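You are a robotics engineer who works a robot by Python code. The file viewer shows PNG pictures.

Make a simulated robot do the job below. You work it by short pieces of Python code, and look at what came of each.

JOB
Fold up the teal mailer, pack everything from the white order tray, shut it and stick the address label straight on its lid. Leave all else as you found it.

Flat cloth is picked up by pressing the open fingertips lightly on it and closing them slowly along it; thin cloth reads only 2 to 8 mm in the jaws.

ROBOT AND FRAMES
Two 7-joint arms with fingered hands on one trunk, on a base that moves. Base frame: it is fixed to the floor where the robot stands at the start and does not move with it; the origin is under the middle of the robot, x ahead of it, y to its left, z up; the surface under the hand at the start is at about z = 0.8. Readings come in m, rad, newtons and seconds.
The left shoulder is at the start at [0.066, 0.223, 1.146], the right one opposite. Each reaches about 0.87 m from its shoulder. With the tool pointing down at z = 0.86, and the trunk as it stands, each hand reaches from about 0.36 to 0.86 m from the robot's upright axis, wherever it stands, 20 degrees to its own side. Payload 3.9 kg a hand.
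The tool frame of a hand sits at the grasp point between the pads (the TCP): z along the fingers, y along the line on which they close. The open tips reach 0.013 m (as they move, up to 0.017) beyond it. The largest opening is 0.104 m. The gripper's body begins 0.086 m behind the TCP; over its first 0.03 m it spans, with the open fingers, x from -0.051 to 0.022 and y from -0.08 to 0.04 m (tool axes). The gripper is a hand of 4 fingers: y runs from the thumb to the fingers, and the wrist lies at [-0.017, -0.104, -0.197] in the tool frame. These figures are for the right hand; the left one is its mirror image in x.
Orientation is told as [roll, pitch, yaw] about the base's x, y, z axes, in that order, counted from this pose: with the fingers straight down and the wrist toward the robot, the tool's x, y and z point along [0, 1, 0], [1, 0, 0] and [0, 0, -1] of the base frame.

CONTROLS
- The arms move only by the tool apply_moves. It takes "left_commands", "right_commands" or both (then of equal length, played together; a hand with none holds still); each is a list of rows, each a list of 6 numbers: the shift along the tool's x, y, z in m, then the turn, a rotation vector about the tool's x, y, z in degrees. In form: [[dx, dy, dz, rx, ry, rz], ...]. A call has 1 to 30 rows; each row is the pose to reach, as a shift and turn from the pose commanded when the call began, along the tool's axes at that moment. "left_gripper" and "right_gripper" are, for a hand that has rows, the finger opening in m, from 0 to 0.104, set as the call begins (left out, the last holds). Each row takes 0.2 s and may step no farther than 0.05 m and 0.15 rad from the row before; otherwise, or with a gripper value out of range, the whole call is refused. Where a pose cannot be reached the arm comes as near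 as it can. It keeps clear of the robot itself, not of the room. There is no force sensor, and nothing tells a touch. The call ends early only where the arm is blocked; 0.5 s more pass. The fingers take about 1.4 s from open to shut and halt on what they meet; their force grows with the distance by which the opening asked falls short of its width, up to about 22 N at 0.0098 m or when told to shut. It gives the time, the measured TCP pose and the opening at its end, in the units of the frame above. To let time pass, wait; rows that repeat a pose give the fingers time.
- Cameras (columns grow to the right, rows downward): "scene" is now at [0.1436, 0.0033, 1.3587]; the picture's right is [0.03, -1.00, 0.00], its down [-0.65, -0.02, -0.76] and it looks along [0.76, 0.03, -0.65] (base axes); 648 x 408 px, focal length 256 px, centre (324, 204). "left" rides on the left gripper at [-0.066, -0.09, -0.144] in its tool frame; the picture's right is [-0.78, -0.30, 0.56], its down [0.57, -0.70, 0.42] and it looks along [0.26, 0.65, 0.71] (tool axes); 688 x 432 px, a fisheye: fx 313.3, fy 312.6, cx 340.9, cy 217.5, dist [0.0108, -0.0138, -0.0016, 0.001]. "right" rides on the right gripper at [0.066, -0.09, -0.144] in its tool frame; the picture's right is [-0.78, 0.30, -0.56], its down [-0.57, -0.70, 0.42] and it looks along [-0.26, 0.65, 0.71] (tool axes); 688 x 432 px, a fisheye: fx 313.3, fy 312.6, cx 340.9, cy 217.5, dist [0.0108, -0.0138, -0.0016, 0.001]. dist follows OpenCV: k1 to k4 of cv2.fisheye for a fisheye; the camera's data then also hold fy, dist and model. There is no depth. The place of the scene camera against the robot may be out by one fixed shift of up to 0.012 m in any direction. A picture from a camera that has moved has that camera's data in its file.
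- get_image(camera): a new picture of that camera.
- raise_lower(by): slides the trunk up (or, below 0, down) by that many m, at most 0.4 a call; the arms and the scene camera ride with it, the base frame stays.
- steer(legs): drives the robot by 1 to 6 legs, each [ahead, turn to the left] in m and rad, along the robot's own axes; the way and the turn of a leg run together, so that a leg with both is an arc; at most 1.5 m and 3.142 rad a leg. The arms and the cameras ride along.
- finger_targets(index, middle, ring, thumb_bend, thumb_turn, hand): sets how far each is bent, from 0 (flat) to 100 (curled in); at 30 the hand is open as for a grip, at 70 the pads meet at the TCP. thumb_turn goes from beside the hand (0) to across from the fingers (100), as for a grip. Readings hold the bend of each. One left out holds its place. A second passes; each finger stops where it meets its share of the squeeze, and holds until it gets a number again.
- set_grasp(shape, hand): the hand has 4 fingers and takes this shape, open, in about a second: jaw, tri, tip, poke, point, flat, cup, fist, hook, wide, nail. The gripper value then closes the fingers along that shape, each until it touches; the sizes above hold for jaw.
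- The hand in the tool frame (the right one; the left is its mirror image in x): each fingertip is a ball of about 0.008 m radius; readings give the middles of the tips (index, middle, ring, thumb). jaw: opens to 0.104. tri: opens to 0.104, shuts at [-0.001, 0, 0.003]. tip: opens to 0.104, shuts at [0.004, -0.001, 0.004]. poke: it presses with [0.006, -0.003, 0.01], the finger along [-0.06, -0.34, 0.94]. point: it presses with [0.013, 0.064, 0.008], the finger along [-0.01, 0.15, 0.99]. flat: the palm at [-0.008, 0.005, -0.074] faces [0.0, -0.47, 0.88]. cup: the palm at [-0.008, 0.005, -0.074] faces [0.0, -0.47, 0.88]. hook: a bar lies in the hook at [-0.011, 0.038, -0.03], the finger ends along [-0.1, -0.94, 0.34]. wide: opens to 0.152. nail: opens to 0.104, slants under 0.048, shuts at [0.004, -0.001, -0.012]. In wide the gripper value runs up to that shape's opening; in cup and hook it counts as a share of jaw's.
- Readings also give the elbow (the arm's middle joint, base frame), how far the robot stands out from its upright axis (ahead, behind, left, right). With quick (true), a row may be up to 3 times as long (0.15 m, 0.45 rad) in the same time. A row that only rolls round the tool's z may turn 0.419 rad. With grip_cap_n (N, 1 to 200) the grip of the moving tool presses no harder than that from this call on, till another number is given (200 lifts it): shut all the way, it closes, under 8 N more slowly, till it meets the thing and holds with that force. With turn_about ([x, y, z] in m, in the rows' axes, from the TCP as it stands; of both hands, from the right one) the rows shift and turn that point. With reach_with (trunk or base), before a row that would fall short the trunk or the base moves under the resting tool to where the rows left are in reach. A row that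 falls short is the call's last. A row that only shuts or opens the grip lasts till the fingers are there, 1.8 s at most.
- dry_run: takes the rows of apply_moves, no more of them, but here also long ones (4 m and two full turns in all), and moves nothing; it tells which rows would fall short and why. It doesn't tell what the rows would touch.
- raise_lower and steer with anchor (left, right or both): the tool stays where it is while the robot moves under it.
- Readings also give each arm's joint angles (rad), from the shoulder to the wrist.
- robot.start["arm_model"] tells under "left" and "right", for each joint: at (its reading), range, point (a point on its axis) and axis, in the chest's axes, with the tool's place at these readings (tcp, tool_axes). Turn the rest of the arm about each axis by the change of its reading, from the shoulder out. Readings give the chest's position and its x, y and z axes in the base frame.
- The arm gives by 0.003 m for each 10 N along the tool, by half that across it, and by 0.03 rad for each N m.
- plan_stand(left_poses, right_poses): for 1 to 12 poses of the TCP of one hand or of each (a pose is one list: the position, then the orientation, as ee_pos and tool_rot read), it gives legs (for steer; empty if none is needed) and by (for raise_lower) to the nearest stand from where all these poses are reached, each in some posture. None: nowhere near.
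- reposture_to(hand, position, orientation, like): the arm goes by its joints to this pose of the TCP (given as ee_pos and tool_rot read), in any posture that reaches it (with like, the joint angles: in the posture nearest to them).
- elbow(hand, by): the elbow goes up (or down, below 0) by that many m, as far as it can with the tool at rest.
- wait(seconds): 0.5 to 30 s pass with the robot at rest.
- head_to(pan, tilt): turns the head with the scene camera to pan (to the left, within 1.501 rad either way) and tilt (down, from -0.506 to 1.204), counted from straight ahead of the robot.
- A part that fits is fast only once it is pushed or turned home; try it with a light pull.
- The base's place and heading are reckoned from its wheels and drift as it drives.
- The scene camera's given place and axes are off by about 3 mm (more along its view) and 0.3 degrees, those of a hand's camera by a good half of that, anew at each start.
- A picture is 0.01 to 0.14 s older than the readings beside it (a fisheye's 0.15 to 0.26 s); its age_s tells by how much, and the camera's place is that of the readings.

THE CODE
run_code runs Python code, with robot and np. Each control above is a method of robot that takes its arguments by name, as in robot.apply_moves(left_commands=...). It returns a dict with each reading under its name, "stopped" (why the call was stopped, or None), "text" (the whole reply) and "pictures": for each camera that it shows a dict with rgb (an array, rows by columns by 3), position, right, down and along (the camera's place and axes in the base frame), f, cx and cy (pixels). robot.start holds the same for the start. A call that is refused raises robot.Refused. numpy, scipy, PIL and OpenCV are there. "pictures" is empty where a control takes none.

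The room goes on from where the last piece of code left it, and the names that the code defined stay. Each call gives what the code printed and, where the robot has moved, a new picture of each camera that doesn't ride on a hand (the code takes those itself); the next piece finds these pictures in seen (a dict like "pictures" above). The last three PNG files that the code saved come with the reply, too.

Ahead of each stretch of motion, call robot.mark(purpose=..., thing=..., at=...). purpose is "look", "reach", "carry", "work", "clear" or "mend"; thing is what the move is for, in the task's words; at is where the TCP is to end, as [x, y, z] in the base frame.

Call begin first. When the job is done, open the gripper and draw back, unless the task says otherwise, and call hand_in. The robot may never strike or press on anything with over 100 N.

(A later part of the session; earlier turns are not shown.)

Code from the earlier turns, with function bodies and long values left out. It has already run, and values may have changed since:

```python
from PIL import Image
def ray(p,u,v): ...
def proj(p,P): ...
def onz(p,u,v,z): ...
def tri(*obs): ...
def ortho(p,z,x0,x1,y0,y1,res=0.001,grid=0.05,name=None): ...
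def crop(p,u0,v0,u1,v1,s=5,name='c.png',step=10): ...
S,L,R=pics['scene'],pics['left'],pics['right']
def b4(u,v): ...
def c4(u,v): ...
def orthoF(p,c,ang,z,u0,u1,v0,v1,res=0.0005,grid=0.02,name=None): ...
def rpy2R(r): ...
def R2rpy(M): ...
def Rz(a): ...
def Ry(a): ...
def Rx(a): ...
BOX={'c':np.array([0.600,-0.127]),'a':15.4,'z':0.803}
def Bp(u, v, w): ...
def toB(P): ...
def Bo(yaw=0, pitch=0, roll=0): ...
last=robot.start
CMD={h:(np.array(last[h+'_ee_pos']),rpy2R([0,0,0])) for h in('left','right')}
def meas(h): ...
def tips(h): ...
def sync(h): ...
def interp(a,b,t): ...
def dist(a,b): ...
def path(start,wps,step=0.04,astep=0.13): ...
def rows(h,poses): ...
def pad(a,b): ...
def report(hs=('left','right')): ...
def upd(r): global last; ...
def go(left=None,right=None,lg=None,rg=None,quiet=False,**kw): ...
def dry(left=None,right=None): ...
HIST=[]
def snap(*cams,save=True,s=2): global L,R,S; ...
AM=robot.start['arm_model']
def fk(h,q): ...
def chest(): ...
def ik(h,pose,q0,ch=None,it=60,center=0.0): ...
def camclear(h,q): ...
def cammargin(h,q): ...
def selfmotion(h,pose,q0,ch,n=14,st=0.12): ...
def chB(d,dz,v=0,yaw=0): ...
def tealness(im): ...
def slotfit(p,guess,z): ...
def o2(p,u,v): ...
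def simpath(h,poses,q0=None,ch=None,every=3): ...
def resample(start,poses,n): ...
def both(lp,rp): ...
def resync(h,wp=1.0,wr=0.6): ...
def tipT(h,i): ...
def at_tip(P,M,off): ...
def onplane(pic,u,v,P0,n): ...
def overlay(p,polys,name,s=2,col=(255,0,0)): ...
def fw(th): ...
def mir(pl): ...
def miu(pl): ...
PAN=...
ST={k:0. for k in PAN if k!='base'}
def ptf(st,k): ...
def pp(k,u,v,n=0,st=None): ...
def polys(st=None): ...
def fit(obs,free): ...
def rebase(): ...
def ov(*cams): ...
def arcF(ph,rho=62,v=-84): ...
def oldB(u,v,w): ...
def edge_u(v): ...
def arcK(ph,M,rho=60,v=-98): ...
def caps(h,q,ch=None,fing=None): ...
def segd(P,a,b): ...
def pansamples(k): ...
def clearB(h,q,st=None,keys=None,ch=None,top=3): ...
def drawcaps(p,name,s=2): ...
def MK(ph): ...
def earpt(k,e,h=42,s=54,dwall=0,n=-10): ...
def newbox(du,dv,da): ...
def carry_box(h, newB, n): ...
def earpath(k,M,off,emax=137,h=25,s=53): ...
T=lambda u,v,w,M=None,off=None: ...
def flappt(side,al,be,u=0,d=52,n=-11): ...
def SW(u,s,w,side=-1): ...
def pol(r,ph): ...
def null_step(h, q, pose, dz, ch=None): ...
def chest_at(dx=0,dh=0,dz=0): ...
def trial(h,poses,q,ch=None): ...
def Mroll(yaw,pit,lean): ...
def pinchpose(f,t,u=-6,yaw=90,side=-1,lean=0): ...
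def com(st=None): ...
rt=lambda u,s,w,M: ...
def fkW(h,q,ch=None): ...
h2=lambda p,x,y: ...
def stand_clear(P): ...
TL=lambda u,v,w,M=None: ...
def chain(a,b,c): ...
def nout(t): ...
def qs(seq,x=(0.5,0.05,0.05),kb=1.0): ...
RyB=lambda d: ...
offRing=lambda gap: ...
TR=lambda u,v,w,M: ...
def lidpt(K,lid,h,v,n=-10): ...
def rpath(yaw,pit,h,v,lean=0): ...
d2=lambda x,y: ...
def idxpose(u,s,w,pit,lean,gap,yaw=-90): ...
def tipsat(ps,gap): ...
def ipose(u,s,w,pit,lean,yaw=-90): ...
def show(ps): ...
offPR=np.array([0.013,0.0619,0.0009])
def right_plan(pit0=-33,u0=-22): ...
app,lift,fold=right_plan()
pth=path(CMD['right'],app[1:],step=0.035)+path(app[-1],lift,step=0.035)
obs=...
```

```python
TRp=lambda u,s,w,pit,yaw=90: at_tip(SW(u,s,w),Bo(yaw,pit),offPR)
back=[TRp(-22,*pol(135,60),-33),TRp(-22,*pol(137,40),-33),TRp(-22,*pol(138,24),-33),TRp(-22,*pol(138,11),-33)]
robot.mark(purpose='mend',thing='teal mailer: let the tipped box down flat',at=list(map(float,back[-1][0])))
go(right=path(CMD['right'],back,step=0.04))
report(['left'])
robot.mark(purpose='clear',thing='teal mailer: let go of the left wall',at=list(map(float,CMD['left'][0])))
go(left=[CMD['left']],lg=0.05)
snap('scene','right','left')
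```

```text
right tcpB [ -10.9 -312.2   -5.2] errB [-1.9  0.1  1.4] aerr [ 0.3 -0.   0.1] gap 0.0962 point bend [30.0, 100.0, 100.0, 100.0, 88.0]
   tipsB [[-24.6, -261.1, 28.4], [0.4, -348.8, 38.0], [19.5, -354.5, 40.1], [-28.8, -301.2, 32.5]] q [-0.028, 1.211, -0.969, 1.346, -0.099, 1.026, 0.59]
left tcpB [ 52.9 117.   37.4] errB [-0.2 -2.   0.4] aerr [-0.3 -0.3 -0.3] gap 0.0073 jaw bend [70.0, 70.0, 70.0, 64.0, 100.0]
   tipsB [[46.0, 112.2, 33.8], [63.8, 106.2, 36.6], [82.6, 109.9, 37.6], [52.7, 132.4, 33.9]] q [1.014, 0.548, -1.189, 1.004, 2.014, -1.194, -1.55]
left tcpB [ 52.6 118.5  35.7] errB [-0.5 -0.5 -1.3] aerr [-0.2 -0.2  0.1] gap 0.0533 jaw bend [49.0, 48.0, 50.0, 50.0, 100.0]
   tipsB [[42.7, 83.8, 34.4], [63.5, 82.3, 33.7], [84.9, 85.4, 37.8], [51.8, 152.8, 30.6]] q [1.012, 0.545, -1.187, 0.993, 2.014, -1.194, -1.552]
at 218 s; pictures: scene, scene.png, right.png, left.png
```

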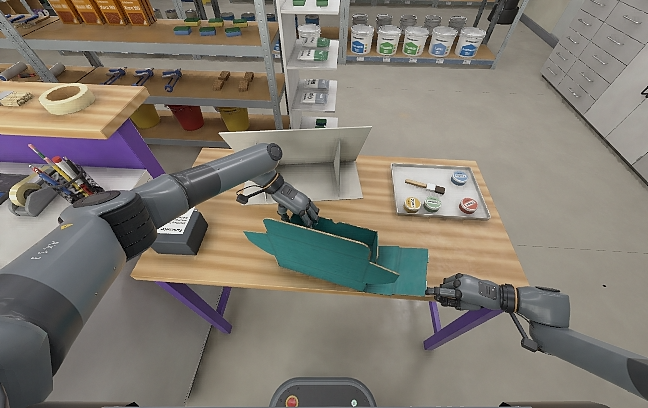

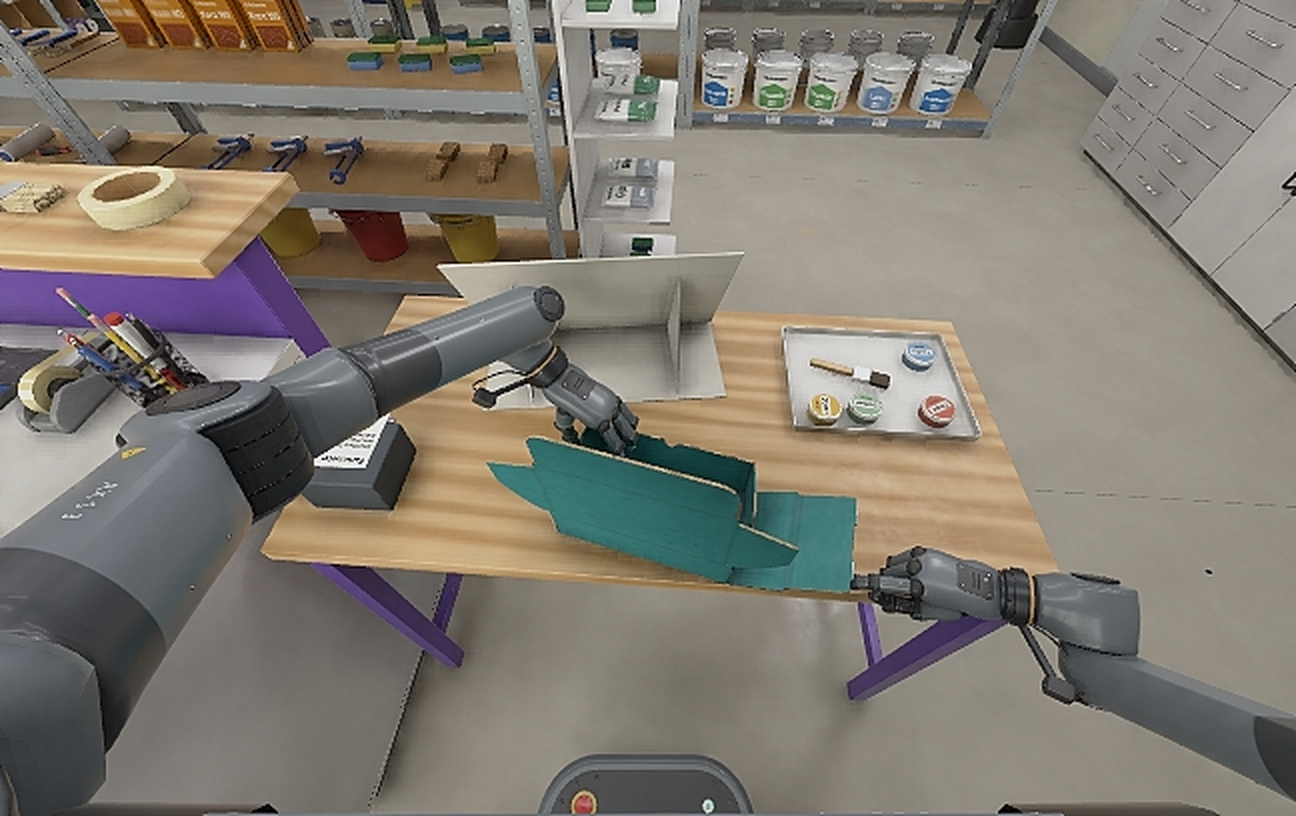

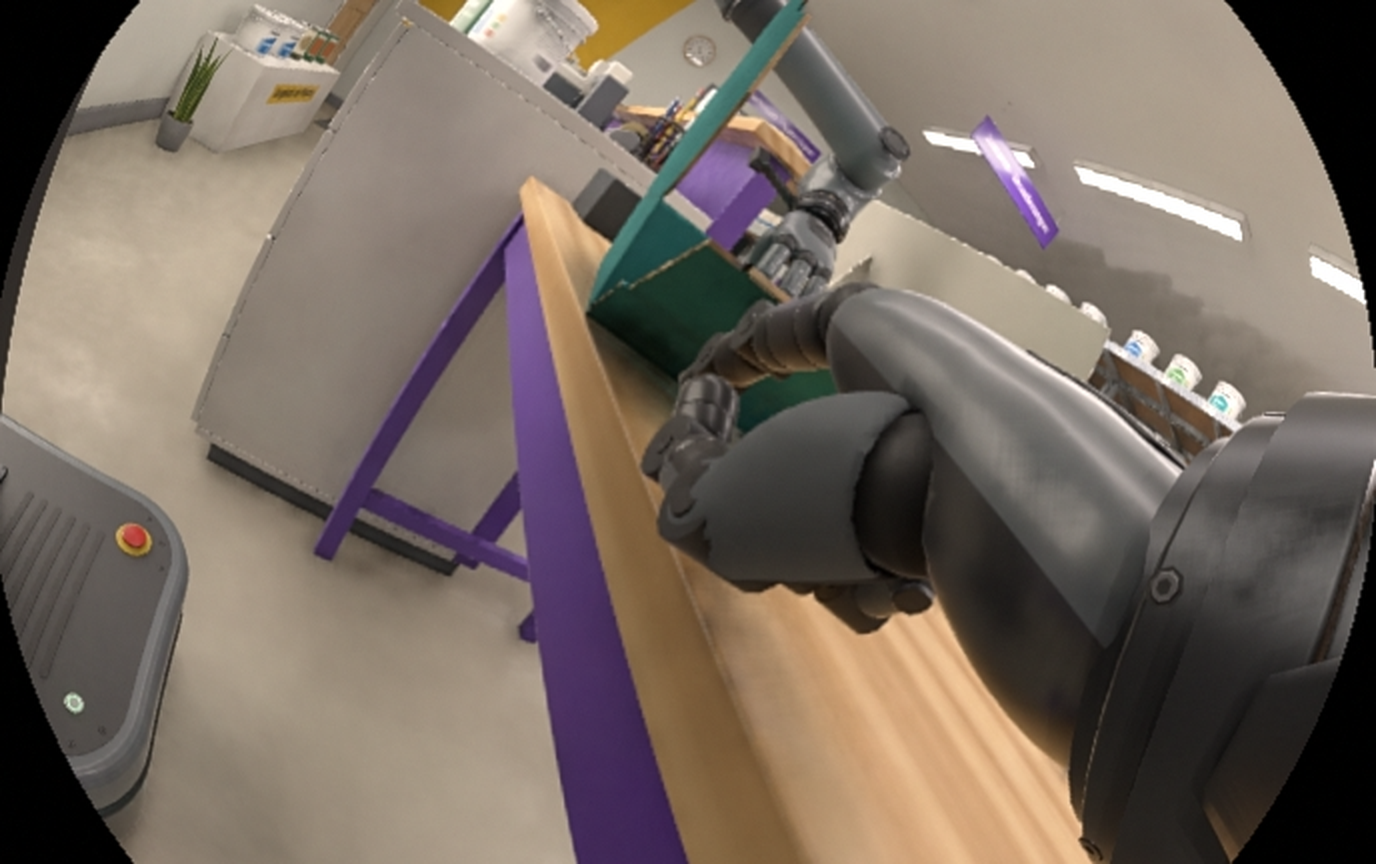

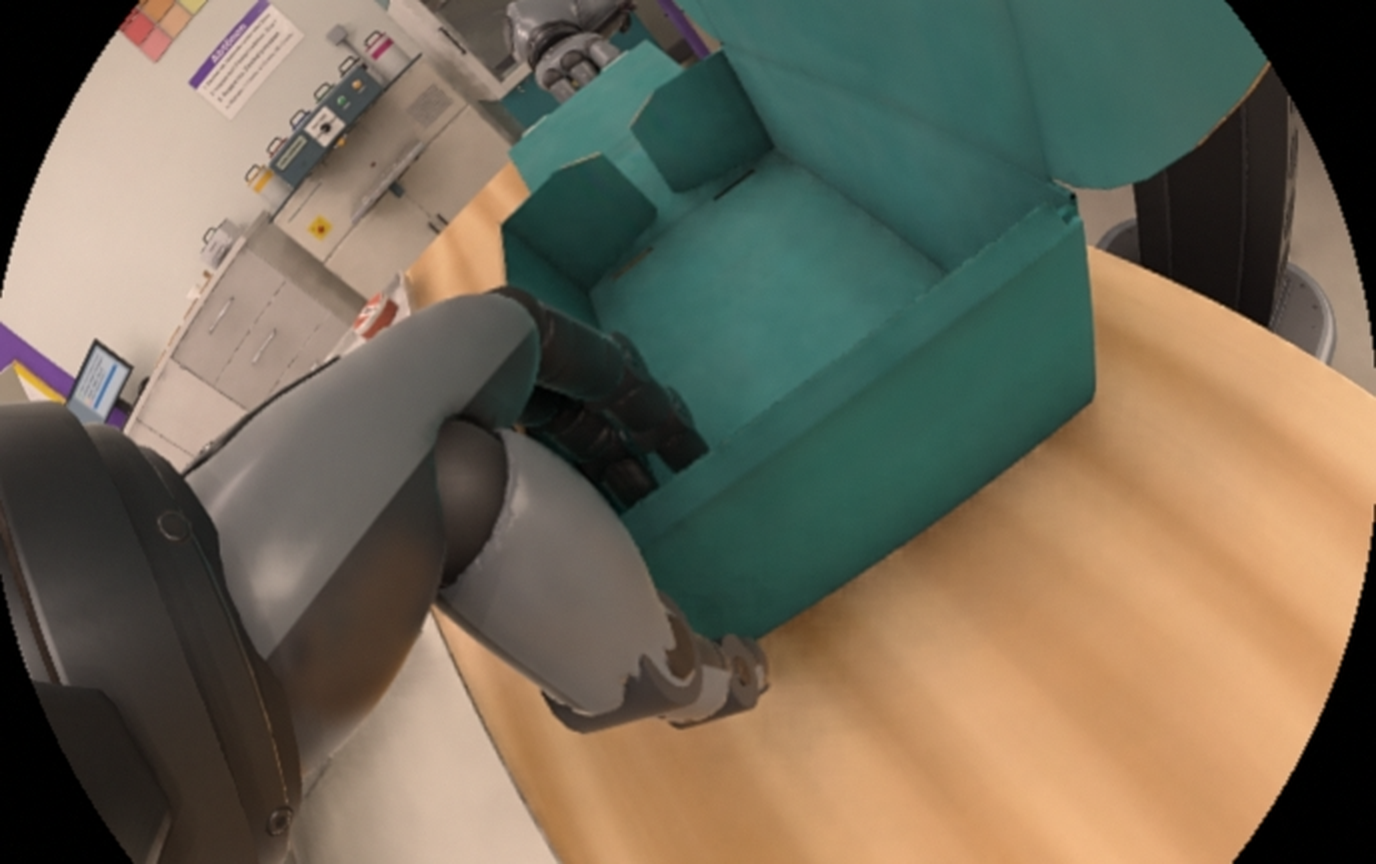

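```python
ST.update(rol=0,pit=0,dw=0,du=0,dv=0,da=0,AR=22,FR=80,KR=80,K=85,F=88)
obs=[(L,(590,291),'base',(73.4,-121)),(L,(774,149),'base',(-73.4,-121)),(L,(502,224),'F',(148,-121)),(L,(657,212),'FR',(78,-189.5)),(L,(603,153),'FR',(130,-189.5)),
(L,(675,192),'KR',(-78,-189.5)),(L,(631,128),'KR',(-130,-189.5)),(L,(722,49),'K',(-148,-121)),(L,(632,263),'base',(38,-117.5)),(L,(734,184),'base',(-38,-117.5)),(L,(1094,400),'base',(-73.4,128)),(L,(1084,220),'AL',(-73.4,201)),
(L,(510,152),'CR',(66.5,-280)),(L,(646,40),'CR',(-66.5,-280)),
(S,(856,498),'CR',(66.5,-280)),(S,(850,590),'CR',(-66.5,-280)),(S,(727,582),'base',(-73.4,-125)),(S,(754,463),'F',(148,-121))]
fit(obs,['du','dv','da','AR','F','K','FR','KR','AL'])
ov('left','scene','right')
```

```text
{'du': 2.9, 'dv': 2.8, 'da': 2.6, 'AR': 27.3, 'F': 87.6, 'K': 86.0, 'FR': 74.2, 'KR': 72.5, 'AL': 84.7} res [3.9 2.8 1.2 0.2 0.4 0.3 0.5 1.7 1.1 1.1 1.8 0.3 1.3 0.5 3.5 3.4 3.2 2.7]
at 218 s; pictures: left.png, scene.png, right.png
```

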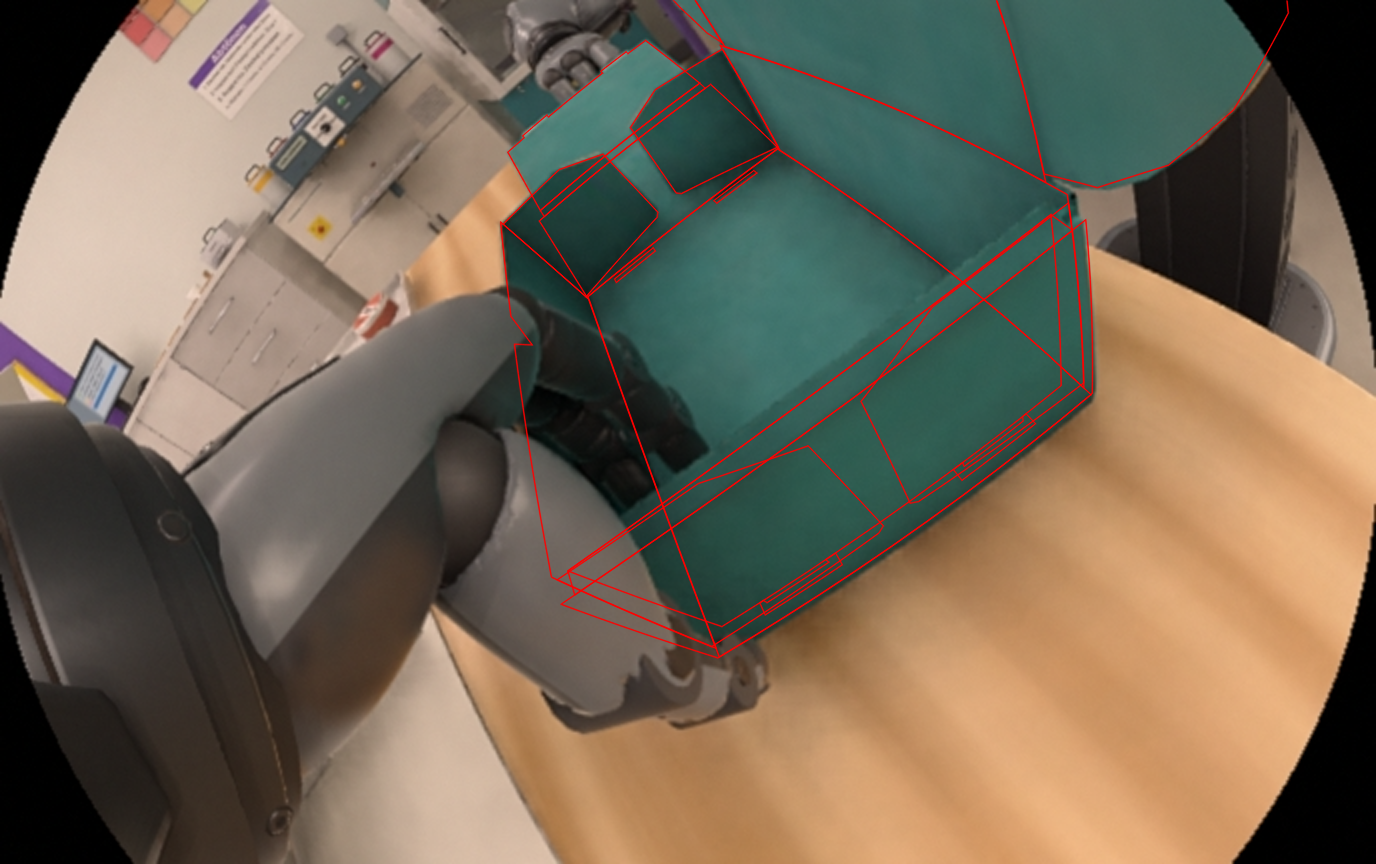

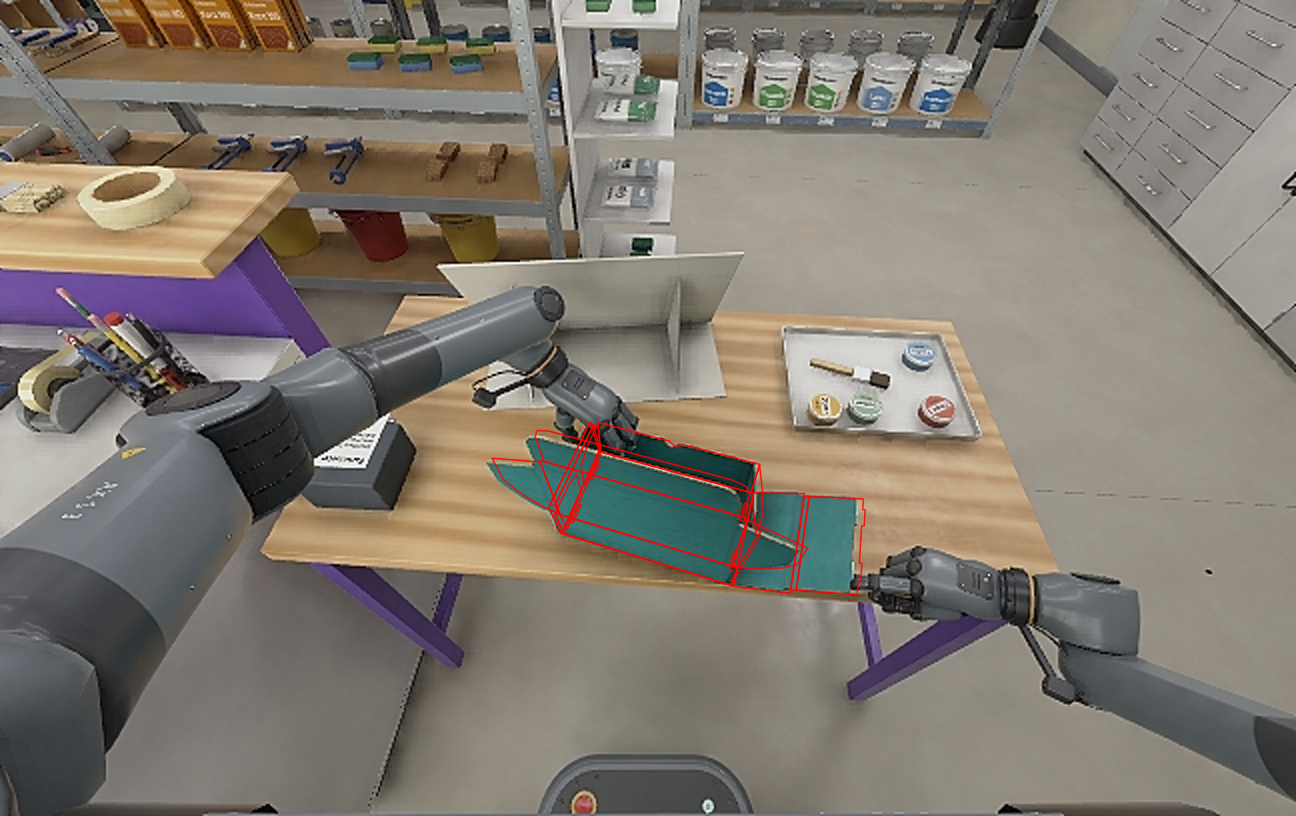

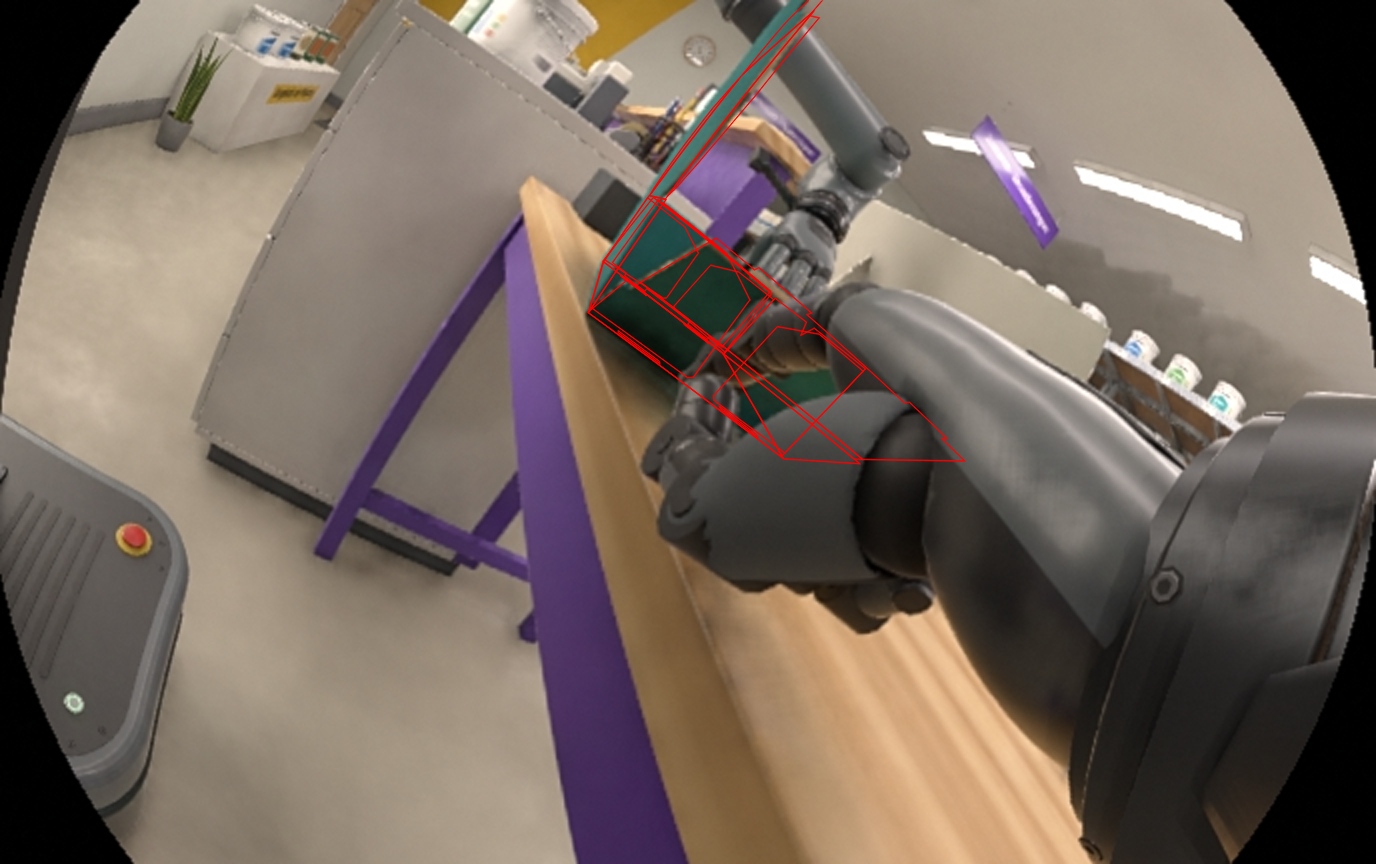

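```python
Ls=[p for c,p,_ in HIST if c=='left']
crop(Ls[-4],440,70,570,190,8,'c1.png'); crop(L,440,70,570,190,8,'c2.png')
```

```text
at 218 s; pictures: c1.png, c2.png
```

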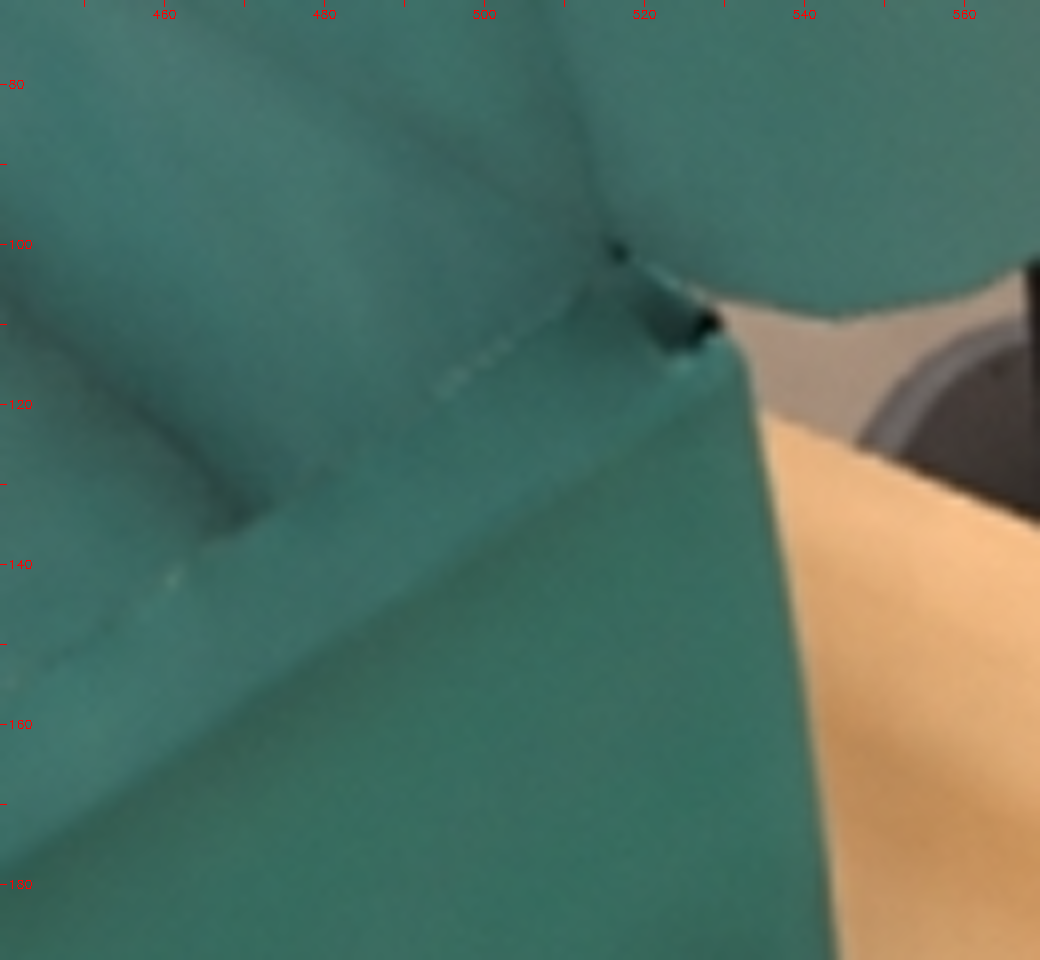

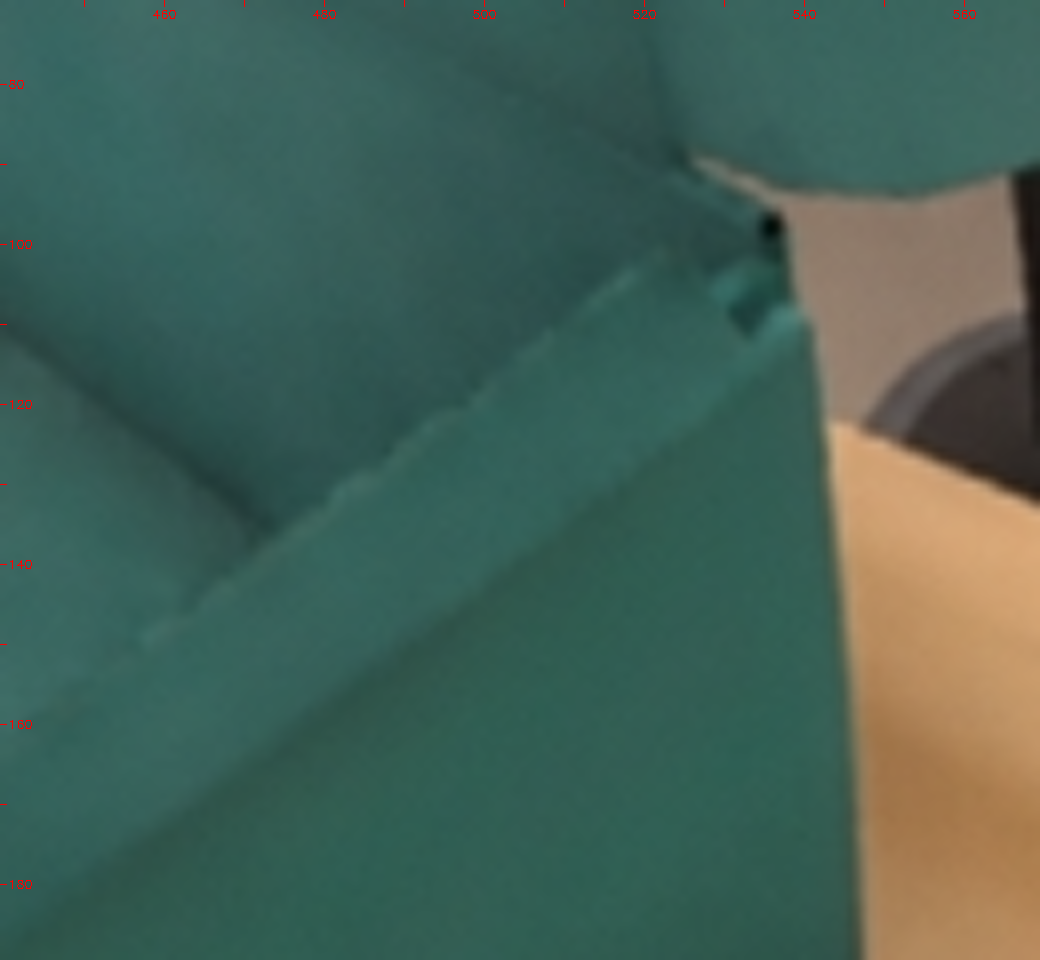

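```python
ST['du']+=0; rebase(); print(BOX); report()
Ml=Rz(-BOX['a'])@CMD['left'][1]; print(R2rpy(Ml))
p0=toB(CMD['left'][0]); print(p0)
lw=[(Bp(p0[0]+1,p0[1]-3,100),Bo(-90,2)),(Bp(56,45,100),Bo(-90,-1)),(Bp(55,40,70),Bo(-90,-1)),(Bp(54,40,7),Bo(-90,-1))]
lp=path(CMD['left'],lw,step=0.035)
q=np.array(last['left_joint angles'])
for ps in lp:
    o,q=trial('left',[ps],q); C=caps('left',q)
    print(toB(ps[0]).round(0),o.round(3),q.round(2),clearB('left',q,keys=['lid','T','DL','AL'],top=2))
```

```text
{'c': array([ 0.58326506, -0.15543945]), 'a': -2.407135176288676, 'z': 0.8035}
{'c': array([ 0.58326506, -0.15543945]), 'a': -2.407135176288676, 'z': 0.8035}
left tcpB [ 54.9 113.3  35.7] errB [-0.5 -0.4 -1.3] aerr [-0.2 -0.2  0.1] gap 0.0533 jaw bend [49.0, 48.0, 50.0, 50.0, 100.0]
   tipsB [[43.5, 79.1, 34.4], [64.2, 76.6, 33.7], [85.7, 78.8, 37.8], [55.7, 147.6, 30.6]] q [1.012, 0.545, -1.187, 0.993, 2.014, -1.194, -1.552]
right tcpB [ -28.  -314.3   -5.3] errB [-1.9  0.   1.3] aerr [0.  0.1 0. ] gap 0.0962 point bend [30.0, 100.0, 100.0, 100.0, 88.0]
   tipsB [[-39.2, -262.4, 28.1], [-18.3, -351.1, 38.1], [0.5, -357.7, 40.2], [-45.3, -302.2, 32.4]] q [-0.031, 1.215, -0.967, 1.351, -0.099, 1.021, 0.59]
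[-0.0350226  -0.08140232 -1.61320142]
[ 55.4529472  113.77418859  36.98823239]
[ 56. 112.  68.] [[35.301  0.     0.877  1.203]] [ 1.05  0.65 -1.23  1.2   1.97 -1.13 -1.39] [(64, 'palmR', 'AL'), (65, 'palmI', 'AL')]
[ 56. 111. 100.] [[29.34   0.     0.916  1.358]] [ 1.1   0.73 -1.26  1.36  1.93 -1.09 -1.25] [(80, 'cam', 'DL'), (92, 'palmR', 'AL')]
[ 56.  78. 100.] [[28.554  0.     0.943  1.382]] [ 1.1   0.7  -1.26  1.38  1.92 -1.06 -1.21] [(73, 'cam', 'DL'), (79, 'cam', 'T')]
[ 56.  45. 100.] [[27.945  0.     0.953  1.396]] [ 1.11  0.66 -1.27  1.4   1.91 -1.02 -1.16] [(63, 'cam', 'T'), (66, 'cam', 'DL')]
[55. 40. 70.] [[31.23   0.     0.969  1.33 ]] [ 1.07  0.6  -1.29  1.33  1.89 -0.99 -1.2 ] [(49, 'fore', 'T'), (53, 'cam', 'DL')]
[55. 40. 38.] [[35.189  0.     0.944  1.238]] [ 1.04  0.54 -1.3   1.24  1.89 -0.98 -1.27] [(37, 'fore', 'T'), (47, 'cam', 'DL')]
[54. 40.  7.] [[39.473  0.     0.875  1.123]] [ 1.01  0.47 -1.3   1.12  1.89 -0.97 -1.34] [(27, 'fore', 'T'), (36, 'wrist', 'AL')]
at 218 s; pictures: none, as the robot has not moved
```

```python
robot.mark(purpose='reach',thing='teal mailer: hold its floor down',at=list(map(float,Bp(54,42,7))))
lw=[(Bp(p0[0]+2,p0[1]-3,75),CMD['left'][1]),(Bp(p0[0]+2,p0[1]-8,104),Bo(-90,-6)),(Bp(58,70,106),Bo(-90,-3)),(Bp(58,44,98),Bo(-90,-1))]
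go(left=path(CMD['left'],lw,step=0.04))
snap('scene','left'); ov('left','scene')
```

```text
left tcpB [57.4 41.9 98.6] errB [-0.6 -2.1  0.6] aerr [ 0.1 -0.1 -0.1] gap 0.0505 jaw bend [51.0, 51.0, 51.0, 50.0, 100.0]
   tipsB [[47.2, 8.8, 95.2], [68.7, 8.2, 95.2], [89.3, 8.4, 99.5], [57.7, 75.4, 96.4]] q [1.127, 0.648, -1.3, 1.384, 1.934, -1.005, -1.175]
at 219 s; pictures: scene, left.png, scene.png
```

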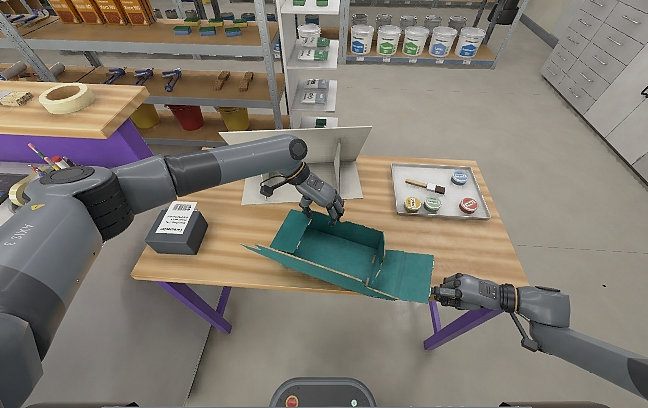

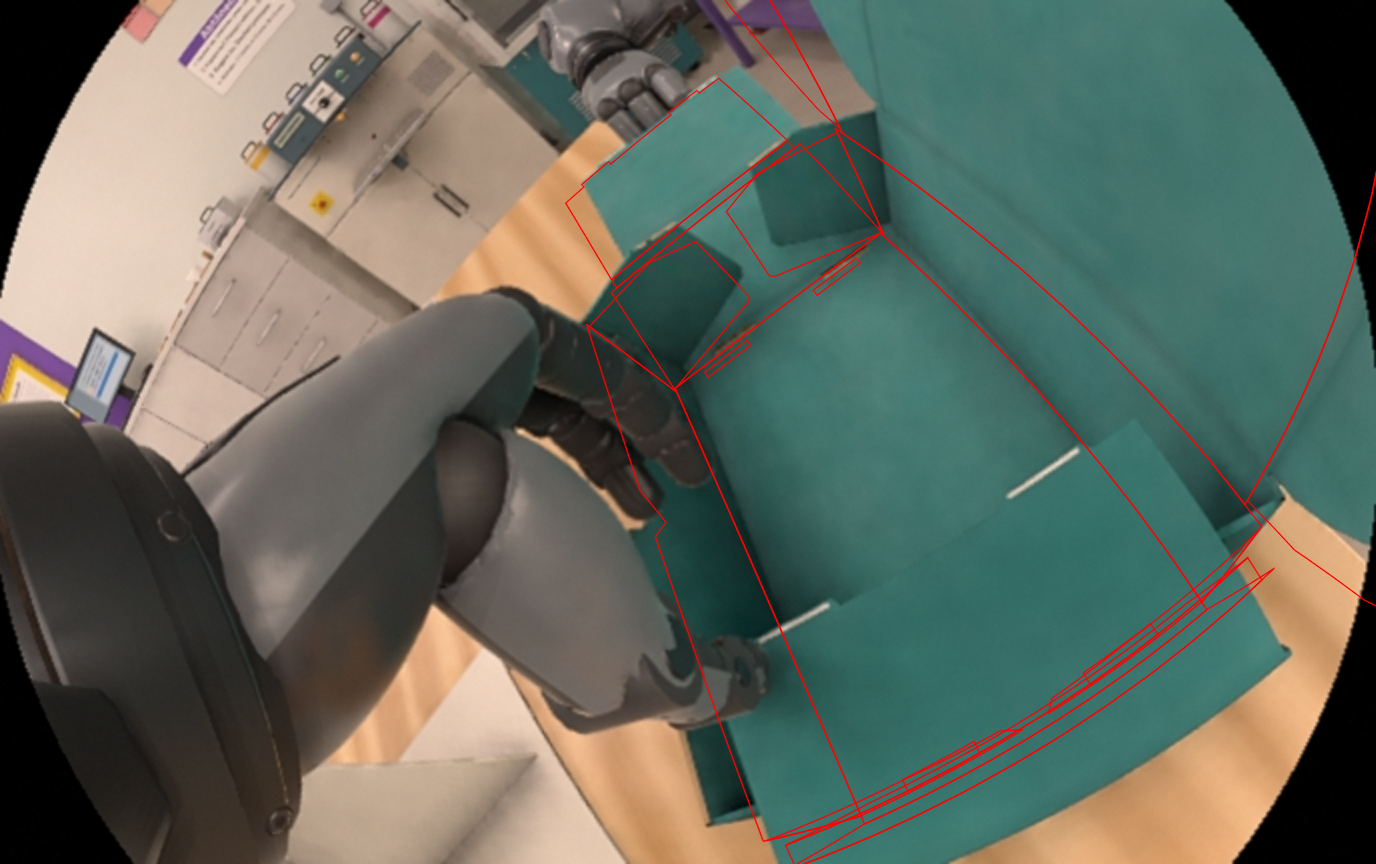

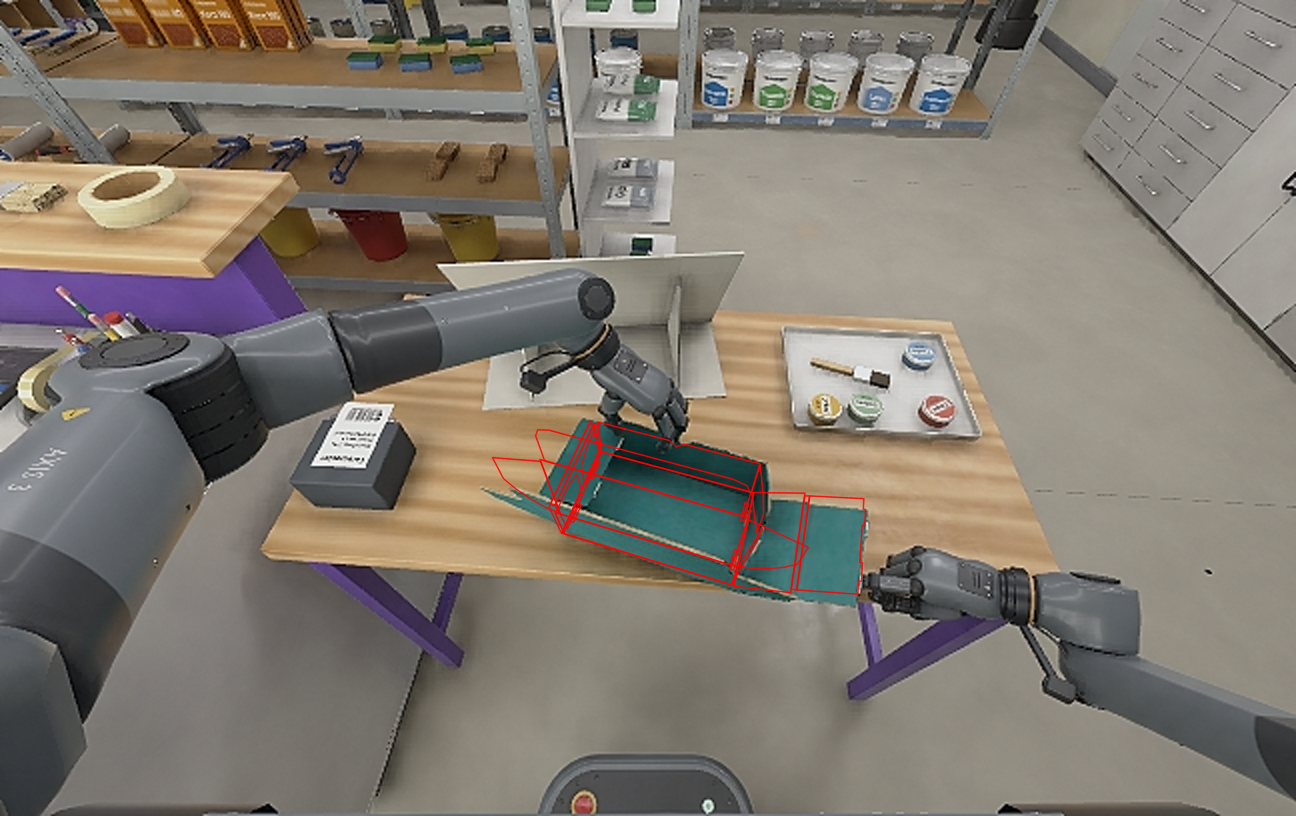

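```python
print(len(HIST)); print([k for k in last])
seen_t=set()
for i,(c,p,l) in list(enumerate(HIST))[-75:]:
    t=l.get('time',l.get('t'))
    if c=='scene':
        print(i,t,'L',np.round(l['left_ee_pos'],3),np.degrees(l['left_tool_rot']).round(0),l['left_finger_gap'],l['left_shape'],'| R',np.round(l['right_ee_pos'],3),np.degrees(l['right_tool_rot']).round(0),l['right_finger_gap'],l['right_shape'])
snap('left','scene')
```

```text
157
['stopped', 'text', 'time', 'left_ee_pos', 'left_tool_rot', 'left_finger_gap', 'left_shape', 'left_bend', 'left_fingertips', 'left_joint angles', 'left_elbow', 'right_ee_pos', 'right_tool_rot', 'right_finger_gap', 'right_shape', 'right_bend', 'right_fingertips', 'right_joint angles', 'right_elbow', "left joints allow a turn about the tool's z of", 'trunk travel left (down, up)', 'robot x, y, heading', 'stands out', 'chest position', 'chest axes', 'head pan, tilt', 'pictures']
83 152.7 L [ 0.458 -0.05   0.836] [ -0. -12. -53.] 0.0958 point | R [ 0.687 -0.141  0.856] [ 0.  8. 42.] 0.0002 wide
86 156.8 L [0.531 0.007 0.829] [ -0. -12. -53.] 0.0 point | R [ 0.687 -0.142  0.856] [ 0.  8. 42.] 0.0002 wide
90 161.2 L [0.435 0.01  0.899] [ -0. -35. -53.] 0.0959 point | R [ 0.687 -0.142  0.856] [ 0.  8. 42.] 0.0002 wide
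93 163.7 L [ 0.494 -0.044  0.901] [ -0. -31. -55.] 0.0847 jaw | R [ 0.688 -0.142  0.856] [ 0.  8. 42.] 0.0002 wide
98 165.6 L [ 0.51  -0.066  0.882] [  0. -21. -55.] 0.0571 jaw | R [ 0.688 -0.143  0.854] [ 0.  8. 42.] 0.0002 wide
101 168.0 L [ 0.501 -0.055  0.902] [ -0. -31. -55.] 0.0515 jaw | R [ 0.675 -0.148  0.854] [-1.  1. 42.] 0.0002 wide
104 169.2 L [ 0.501 -0.055  0.902] [ -0. -31. -55.] 0.0521 jaw | R [ 0.668 -0.156  0.856] [-2. -7. 42.] 0.0002 wide
109 176.2 L [ 0.502 -0.048  0.9  ] [  0. -31. -58.] 0.053 jaw | R [ 0.435 -0.338  0.934] [ -0. -42.  78.] 0.0491 wide
112 178.1 L [ 0.502 -0.048  0.9  ] [  0. -31. -58.] 0.0522 jaw | R [ 0.529 -0.274  0.964] [ -0. -42.  78.] 0.0491 wide
115 179.3 L [ 0.514 -0.064  0.877] [  0. -24. -48.] 0.0532 jaw | R [ 0.529 -0.274  0.964] [ -0. -42.  78.] 0.0491 wide
117 180.3 L [ 0.515 -0.065  0.867] [ -0. -15. -48.] 0.0476 jaw | R [ 0.536 -0.27   0.964] [ -0. -42.  78.] 0.0499 wide
119 181.6 L [ 0.514 -0.063  0.859] [  0. -10. -48.] 0.0448 jaw | R [ 0.535 -0.27   0.964] [ -0. -42.  78.] 0.0499 wide
122 186.6 L [ 0.565 -0.012  0.886] [ -3. -24. -46.] 0.056 jaw | R [ 0.536 -0.27   0.963] [ -0. -42.  78.] 0.0502 wide
124 188.6 L [ 0.586 -0.004  0.874] [ -9. -18. -44.] 0.0493 jaw | R [ 0.536 -0.269  0.964] [ -0. -42.  78.] 0.0502 wide
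126 190.0 L [ 0.589 -0.004  0.88 ] [-10. -17. -44.] 0.0459 jaw | R [ 0.536 -0.269  0.964] [ -0. -42.  78.] 0.0502 wide
128 192.5 L [ 0.598 -0.012  0.878] [-25. -14. -42.] 0.0502 fingers | R [ 0.538 -0.269  0.964] [ -0. -42.  78.] 0.0502 wide
130 194.5 L [ 0.589 -0.023  0.88 ] [-25. -14. -42.] 0.0503 fingers | R [ 0.547 -0.262  0.963] [ -0. -42.  78.] 0.0502 wide
132 196.7 L [ 0.589 -0.023  0.88 ] [-25. -14. -42.] 0.0503 fingers | R [ 0.478 -0.168  0.91 ] [ -0. -42.  78.] 0.0502 wide
134 198.3 L [ 0.586 -0.03   0.869] [-22. -11. -41.] 0.05 fingers | R [ 0.478 -0.168  0.91 ] [ -0. -42.  78.] 0.0502 wide
136 200.5 L [ 0.586 -0.034  0.859] [-23. -17. -39.] 0.0461 fingers | R [ 0.478 -0.168  0.91 ] [ -0. -42.  78.] 0.0502 wide
138 204.1 L [ 0.584 -0.029  0.853] [ -2.  -3. -45.] 0.0343 jaw | R [ 0.478 -0.168  0.91 ] [ -0. -42.  78.] 0.0502 wide
140 206.7 L [ 0.575 -0.021  0.841] [ -2.  -5. -45.] 0.0102 jaw | R [ 0.477 -0.167  0.91 ] [ -0. -42.  78.] 0.0502 wide
142 211.7 L [ 0.643 -0.044  0.842] [ -2.  -5. -95.] 0.0084 jaw | R [ 0.505 -0.53   0.893] [ -0. -20.  75.] 0.0001 point
145 211.7 L [ 0.643 -0.044  0.842] [ -2.  -5. -95.] 0.0084 jaw | R [ 0.505 -0.53   0.893] [ -0. -20.  75.] 0.0001 point
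148 214.4 L [ 0.643 -0.046  0.841] [ -2.  -6. -95.] 0.0074 jaw | R [ 0.551 -0.366  0.901] [  0. -33.  85.] 0.0962 point
152 217.7 L [ 0.643 -0.044  0.839] [ -2.  -5. -95.] 0.0533 jaw | R [ 0.542 -0.468  0.798] [  0. -33.  85.] 0.0962 point
155 219.1 L [ 0.642 -0.116  0.902] [  0.  -1. -92.] 0.0505 jaw | R [ 0.542 -0.468  0.798] [  0. -33.  85.] 0.0962 point
at 219 s; pictures: left.png, scene.png
```

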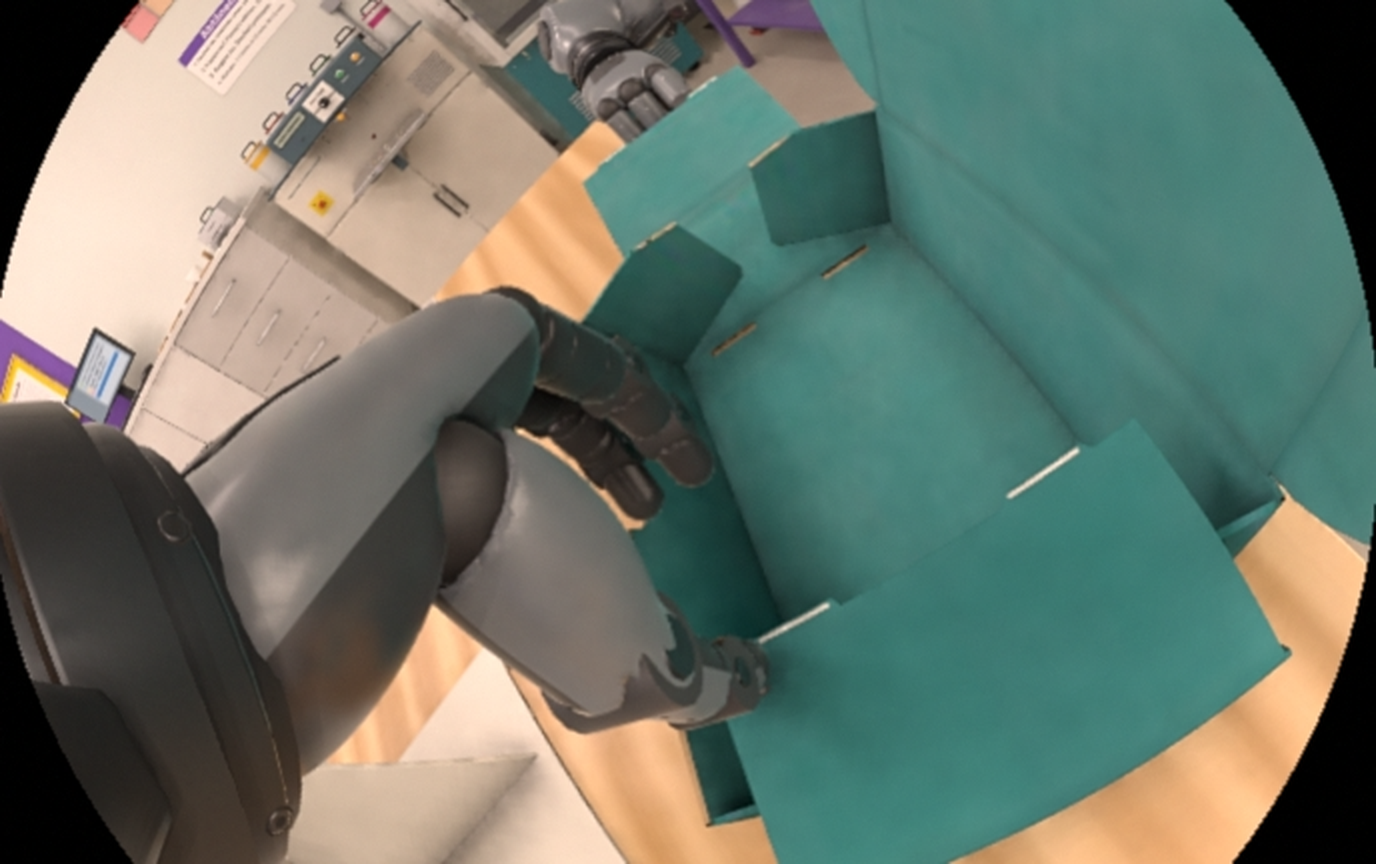

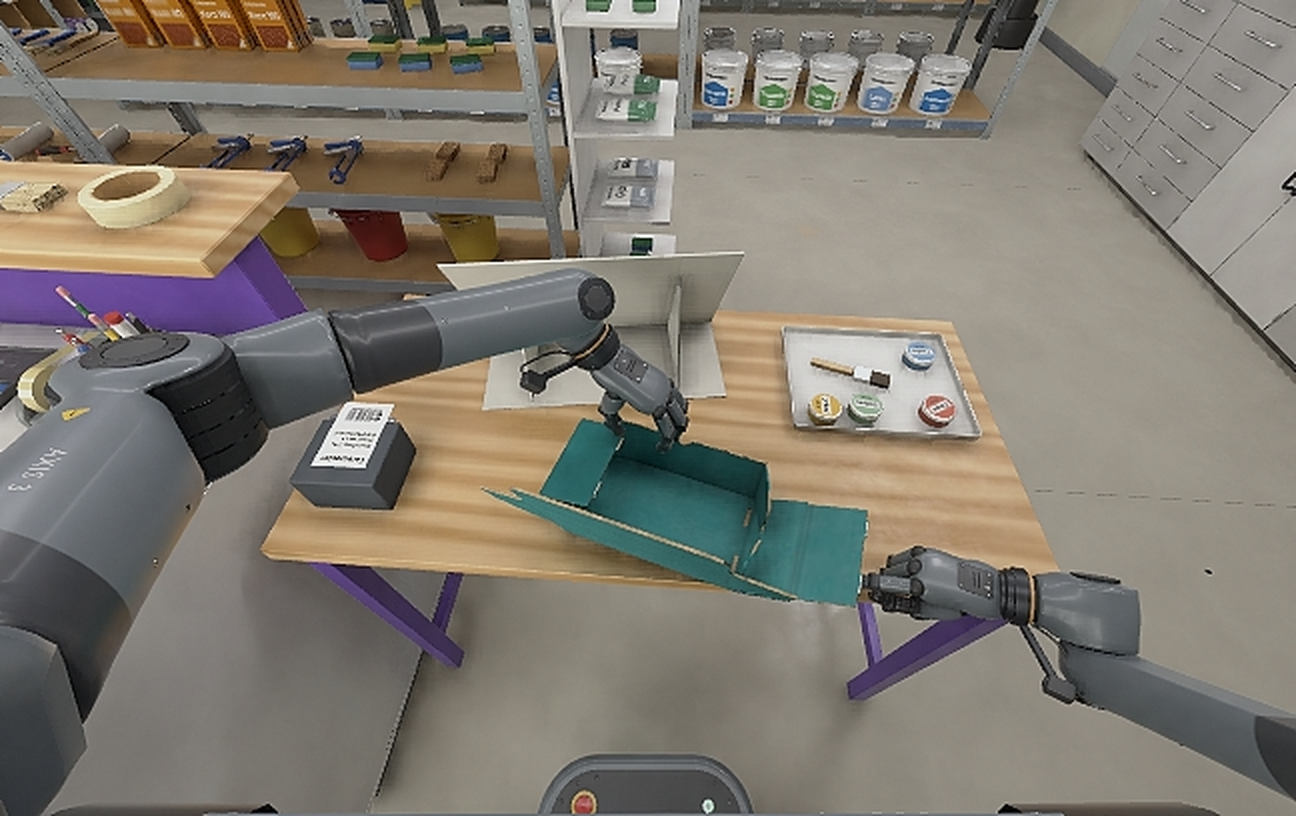

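```python
ST.update(AL=78,BL=50,CL=50,K=74,F=80,FL=80,KL=80)
obs=[(L,(684,366),'base',(73.4,-121)),(L,(891,224),'base',(-73.4,-121)),(L,(742,270),'FR',(78,-189.5)),(L,(676,225),'FR',(130,-189.5)),
(L,(777,246),'KR',(-78,-189.5)),(L,(750,164),'KR',(-130,-189.5)),(L,(877,110),'K',(-148,-121)),(L,(734,339),'base',(38,-117.5)),(L,(844,261),'base',(-38,-117.5)),
(L,(584,183),'CR',(66.5,-280)),(L,(738,68),'CR',(-66.5,-280)),(L,(1283,490),'K',(-148,121)),(L,(708,824),'F',(148,121)),
(L,(1134,419),'CL',(-66.5,280)),(L,(1078,449),'CL',(-50,283)),(L,(1007,496),'CL',(-26,283)),(L,(829,603),'CL',(26,283)),(L,(1291,654),'AL',(-73.4,201)),
(S,(867,511),'CR',(66.5,-280)),(S,(856,605),'CR',(-66.5,-280)),(S,(766,463),'F',(148,-121)),(S,(582,420),'AL',(73.4,201)),(S,(541,491),'AL',(-73.4,201))]
fit(obs,['du','dv','da','AR','F','K','FR','KR','AL','BL','CL'])
ov('left')
ims=[]
for i in (132,134,136,138,140):
    ims.append(np.array(Image.fromarray(HIST[i][1]['rgb']).crop((170,130,490,330)).resize((640,400),Image.LANCZOS)))
ims.append(np.array(Image.fromarray(HIST[112][1]['rgb']).crop((170,130,490,330)).resize((640,400),Image.LANCZOS)))
Image.fromarray(np.vstack([np.hstack(ims[0:2]),np.hstack(ims[2:4]),np.hstack(ims[4:6])])).save('c1.png')
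ls=[p for c,p,_ in HIST[132:142] if c=='left']; print([c for c,_,_ in HIST[132:146]])
Image.fromarray(np.vstack([np.hstack([ls[-4]['rgb'],ls[-3]['rgb']]),np.hstack([ls[-2]['rgb'],ls[-1]['rgb']])])).save('c2.png')
```

```text
{'du': -2.6, 'dv': -6.8, 'da': -2.9, 'AR': 26.0, 'F': 77.5, 'K': 72.6, 'FR': 72.9, 'KR': 77.5, 'AL': 65.8, 'BL': 35.7, 'CL': 70.0} res [2.7 0.8 0.6 0.8 2.3 0.9 3.2 0.5 0.8 0.6 0.9 1.2 0.5 0.4 1.4 2.2 0.5 0.5
 2.  2.  1.  0.7 4.8]
['scene', 'left', 'scene', 'left', 'scene', 'left', 'scene', 'left', 'scene', 'left', 'scene', 'left', 'right', 'scene']
at 219 s; pictures: left.png, c1.png, c2.png
```

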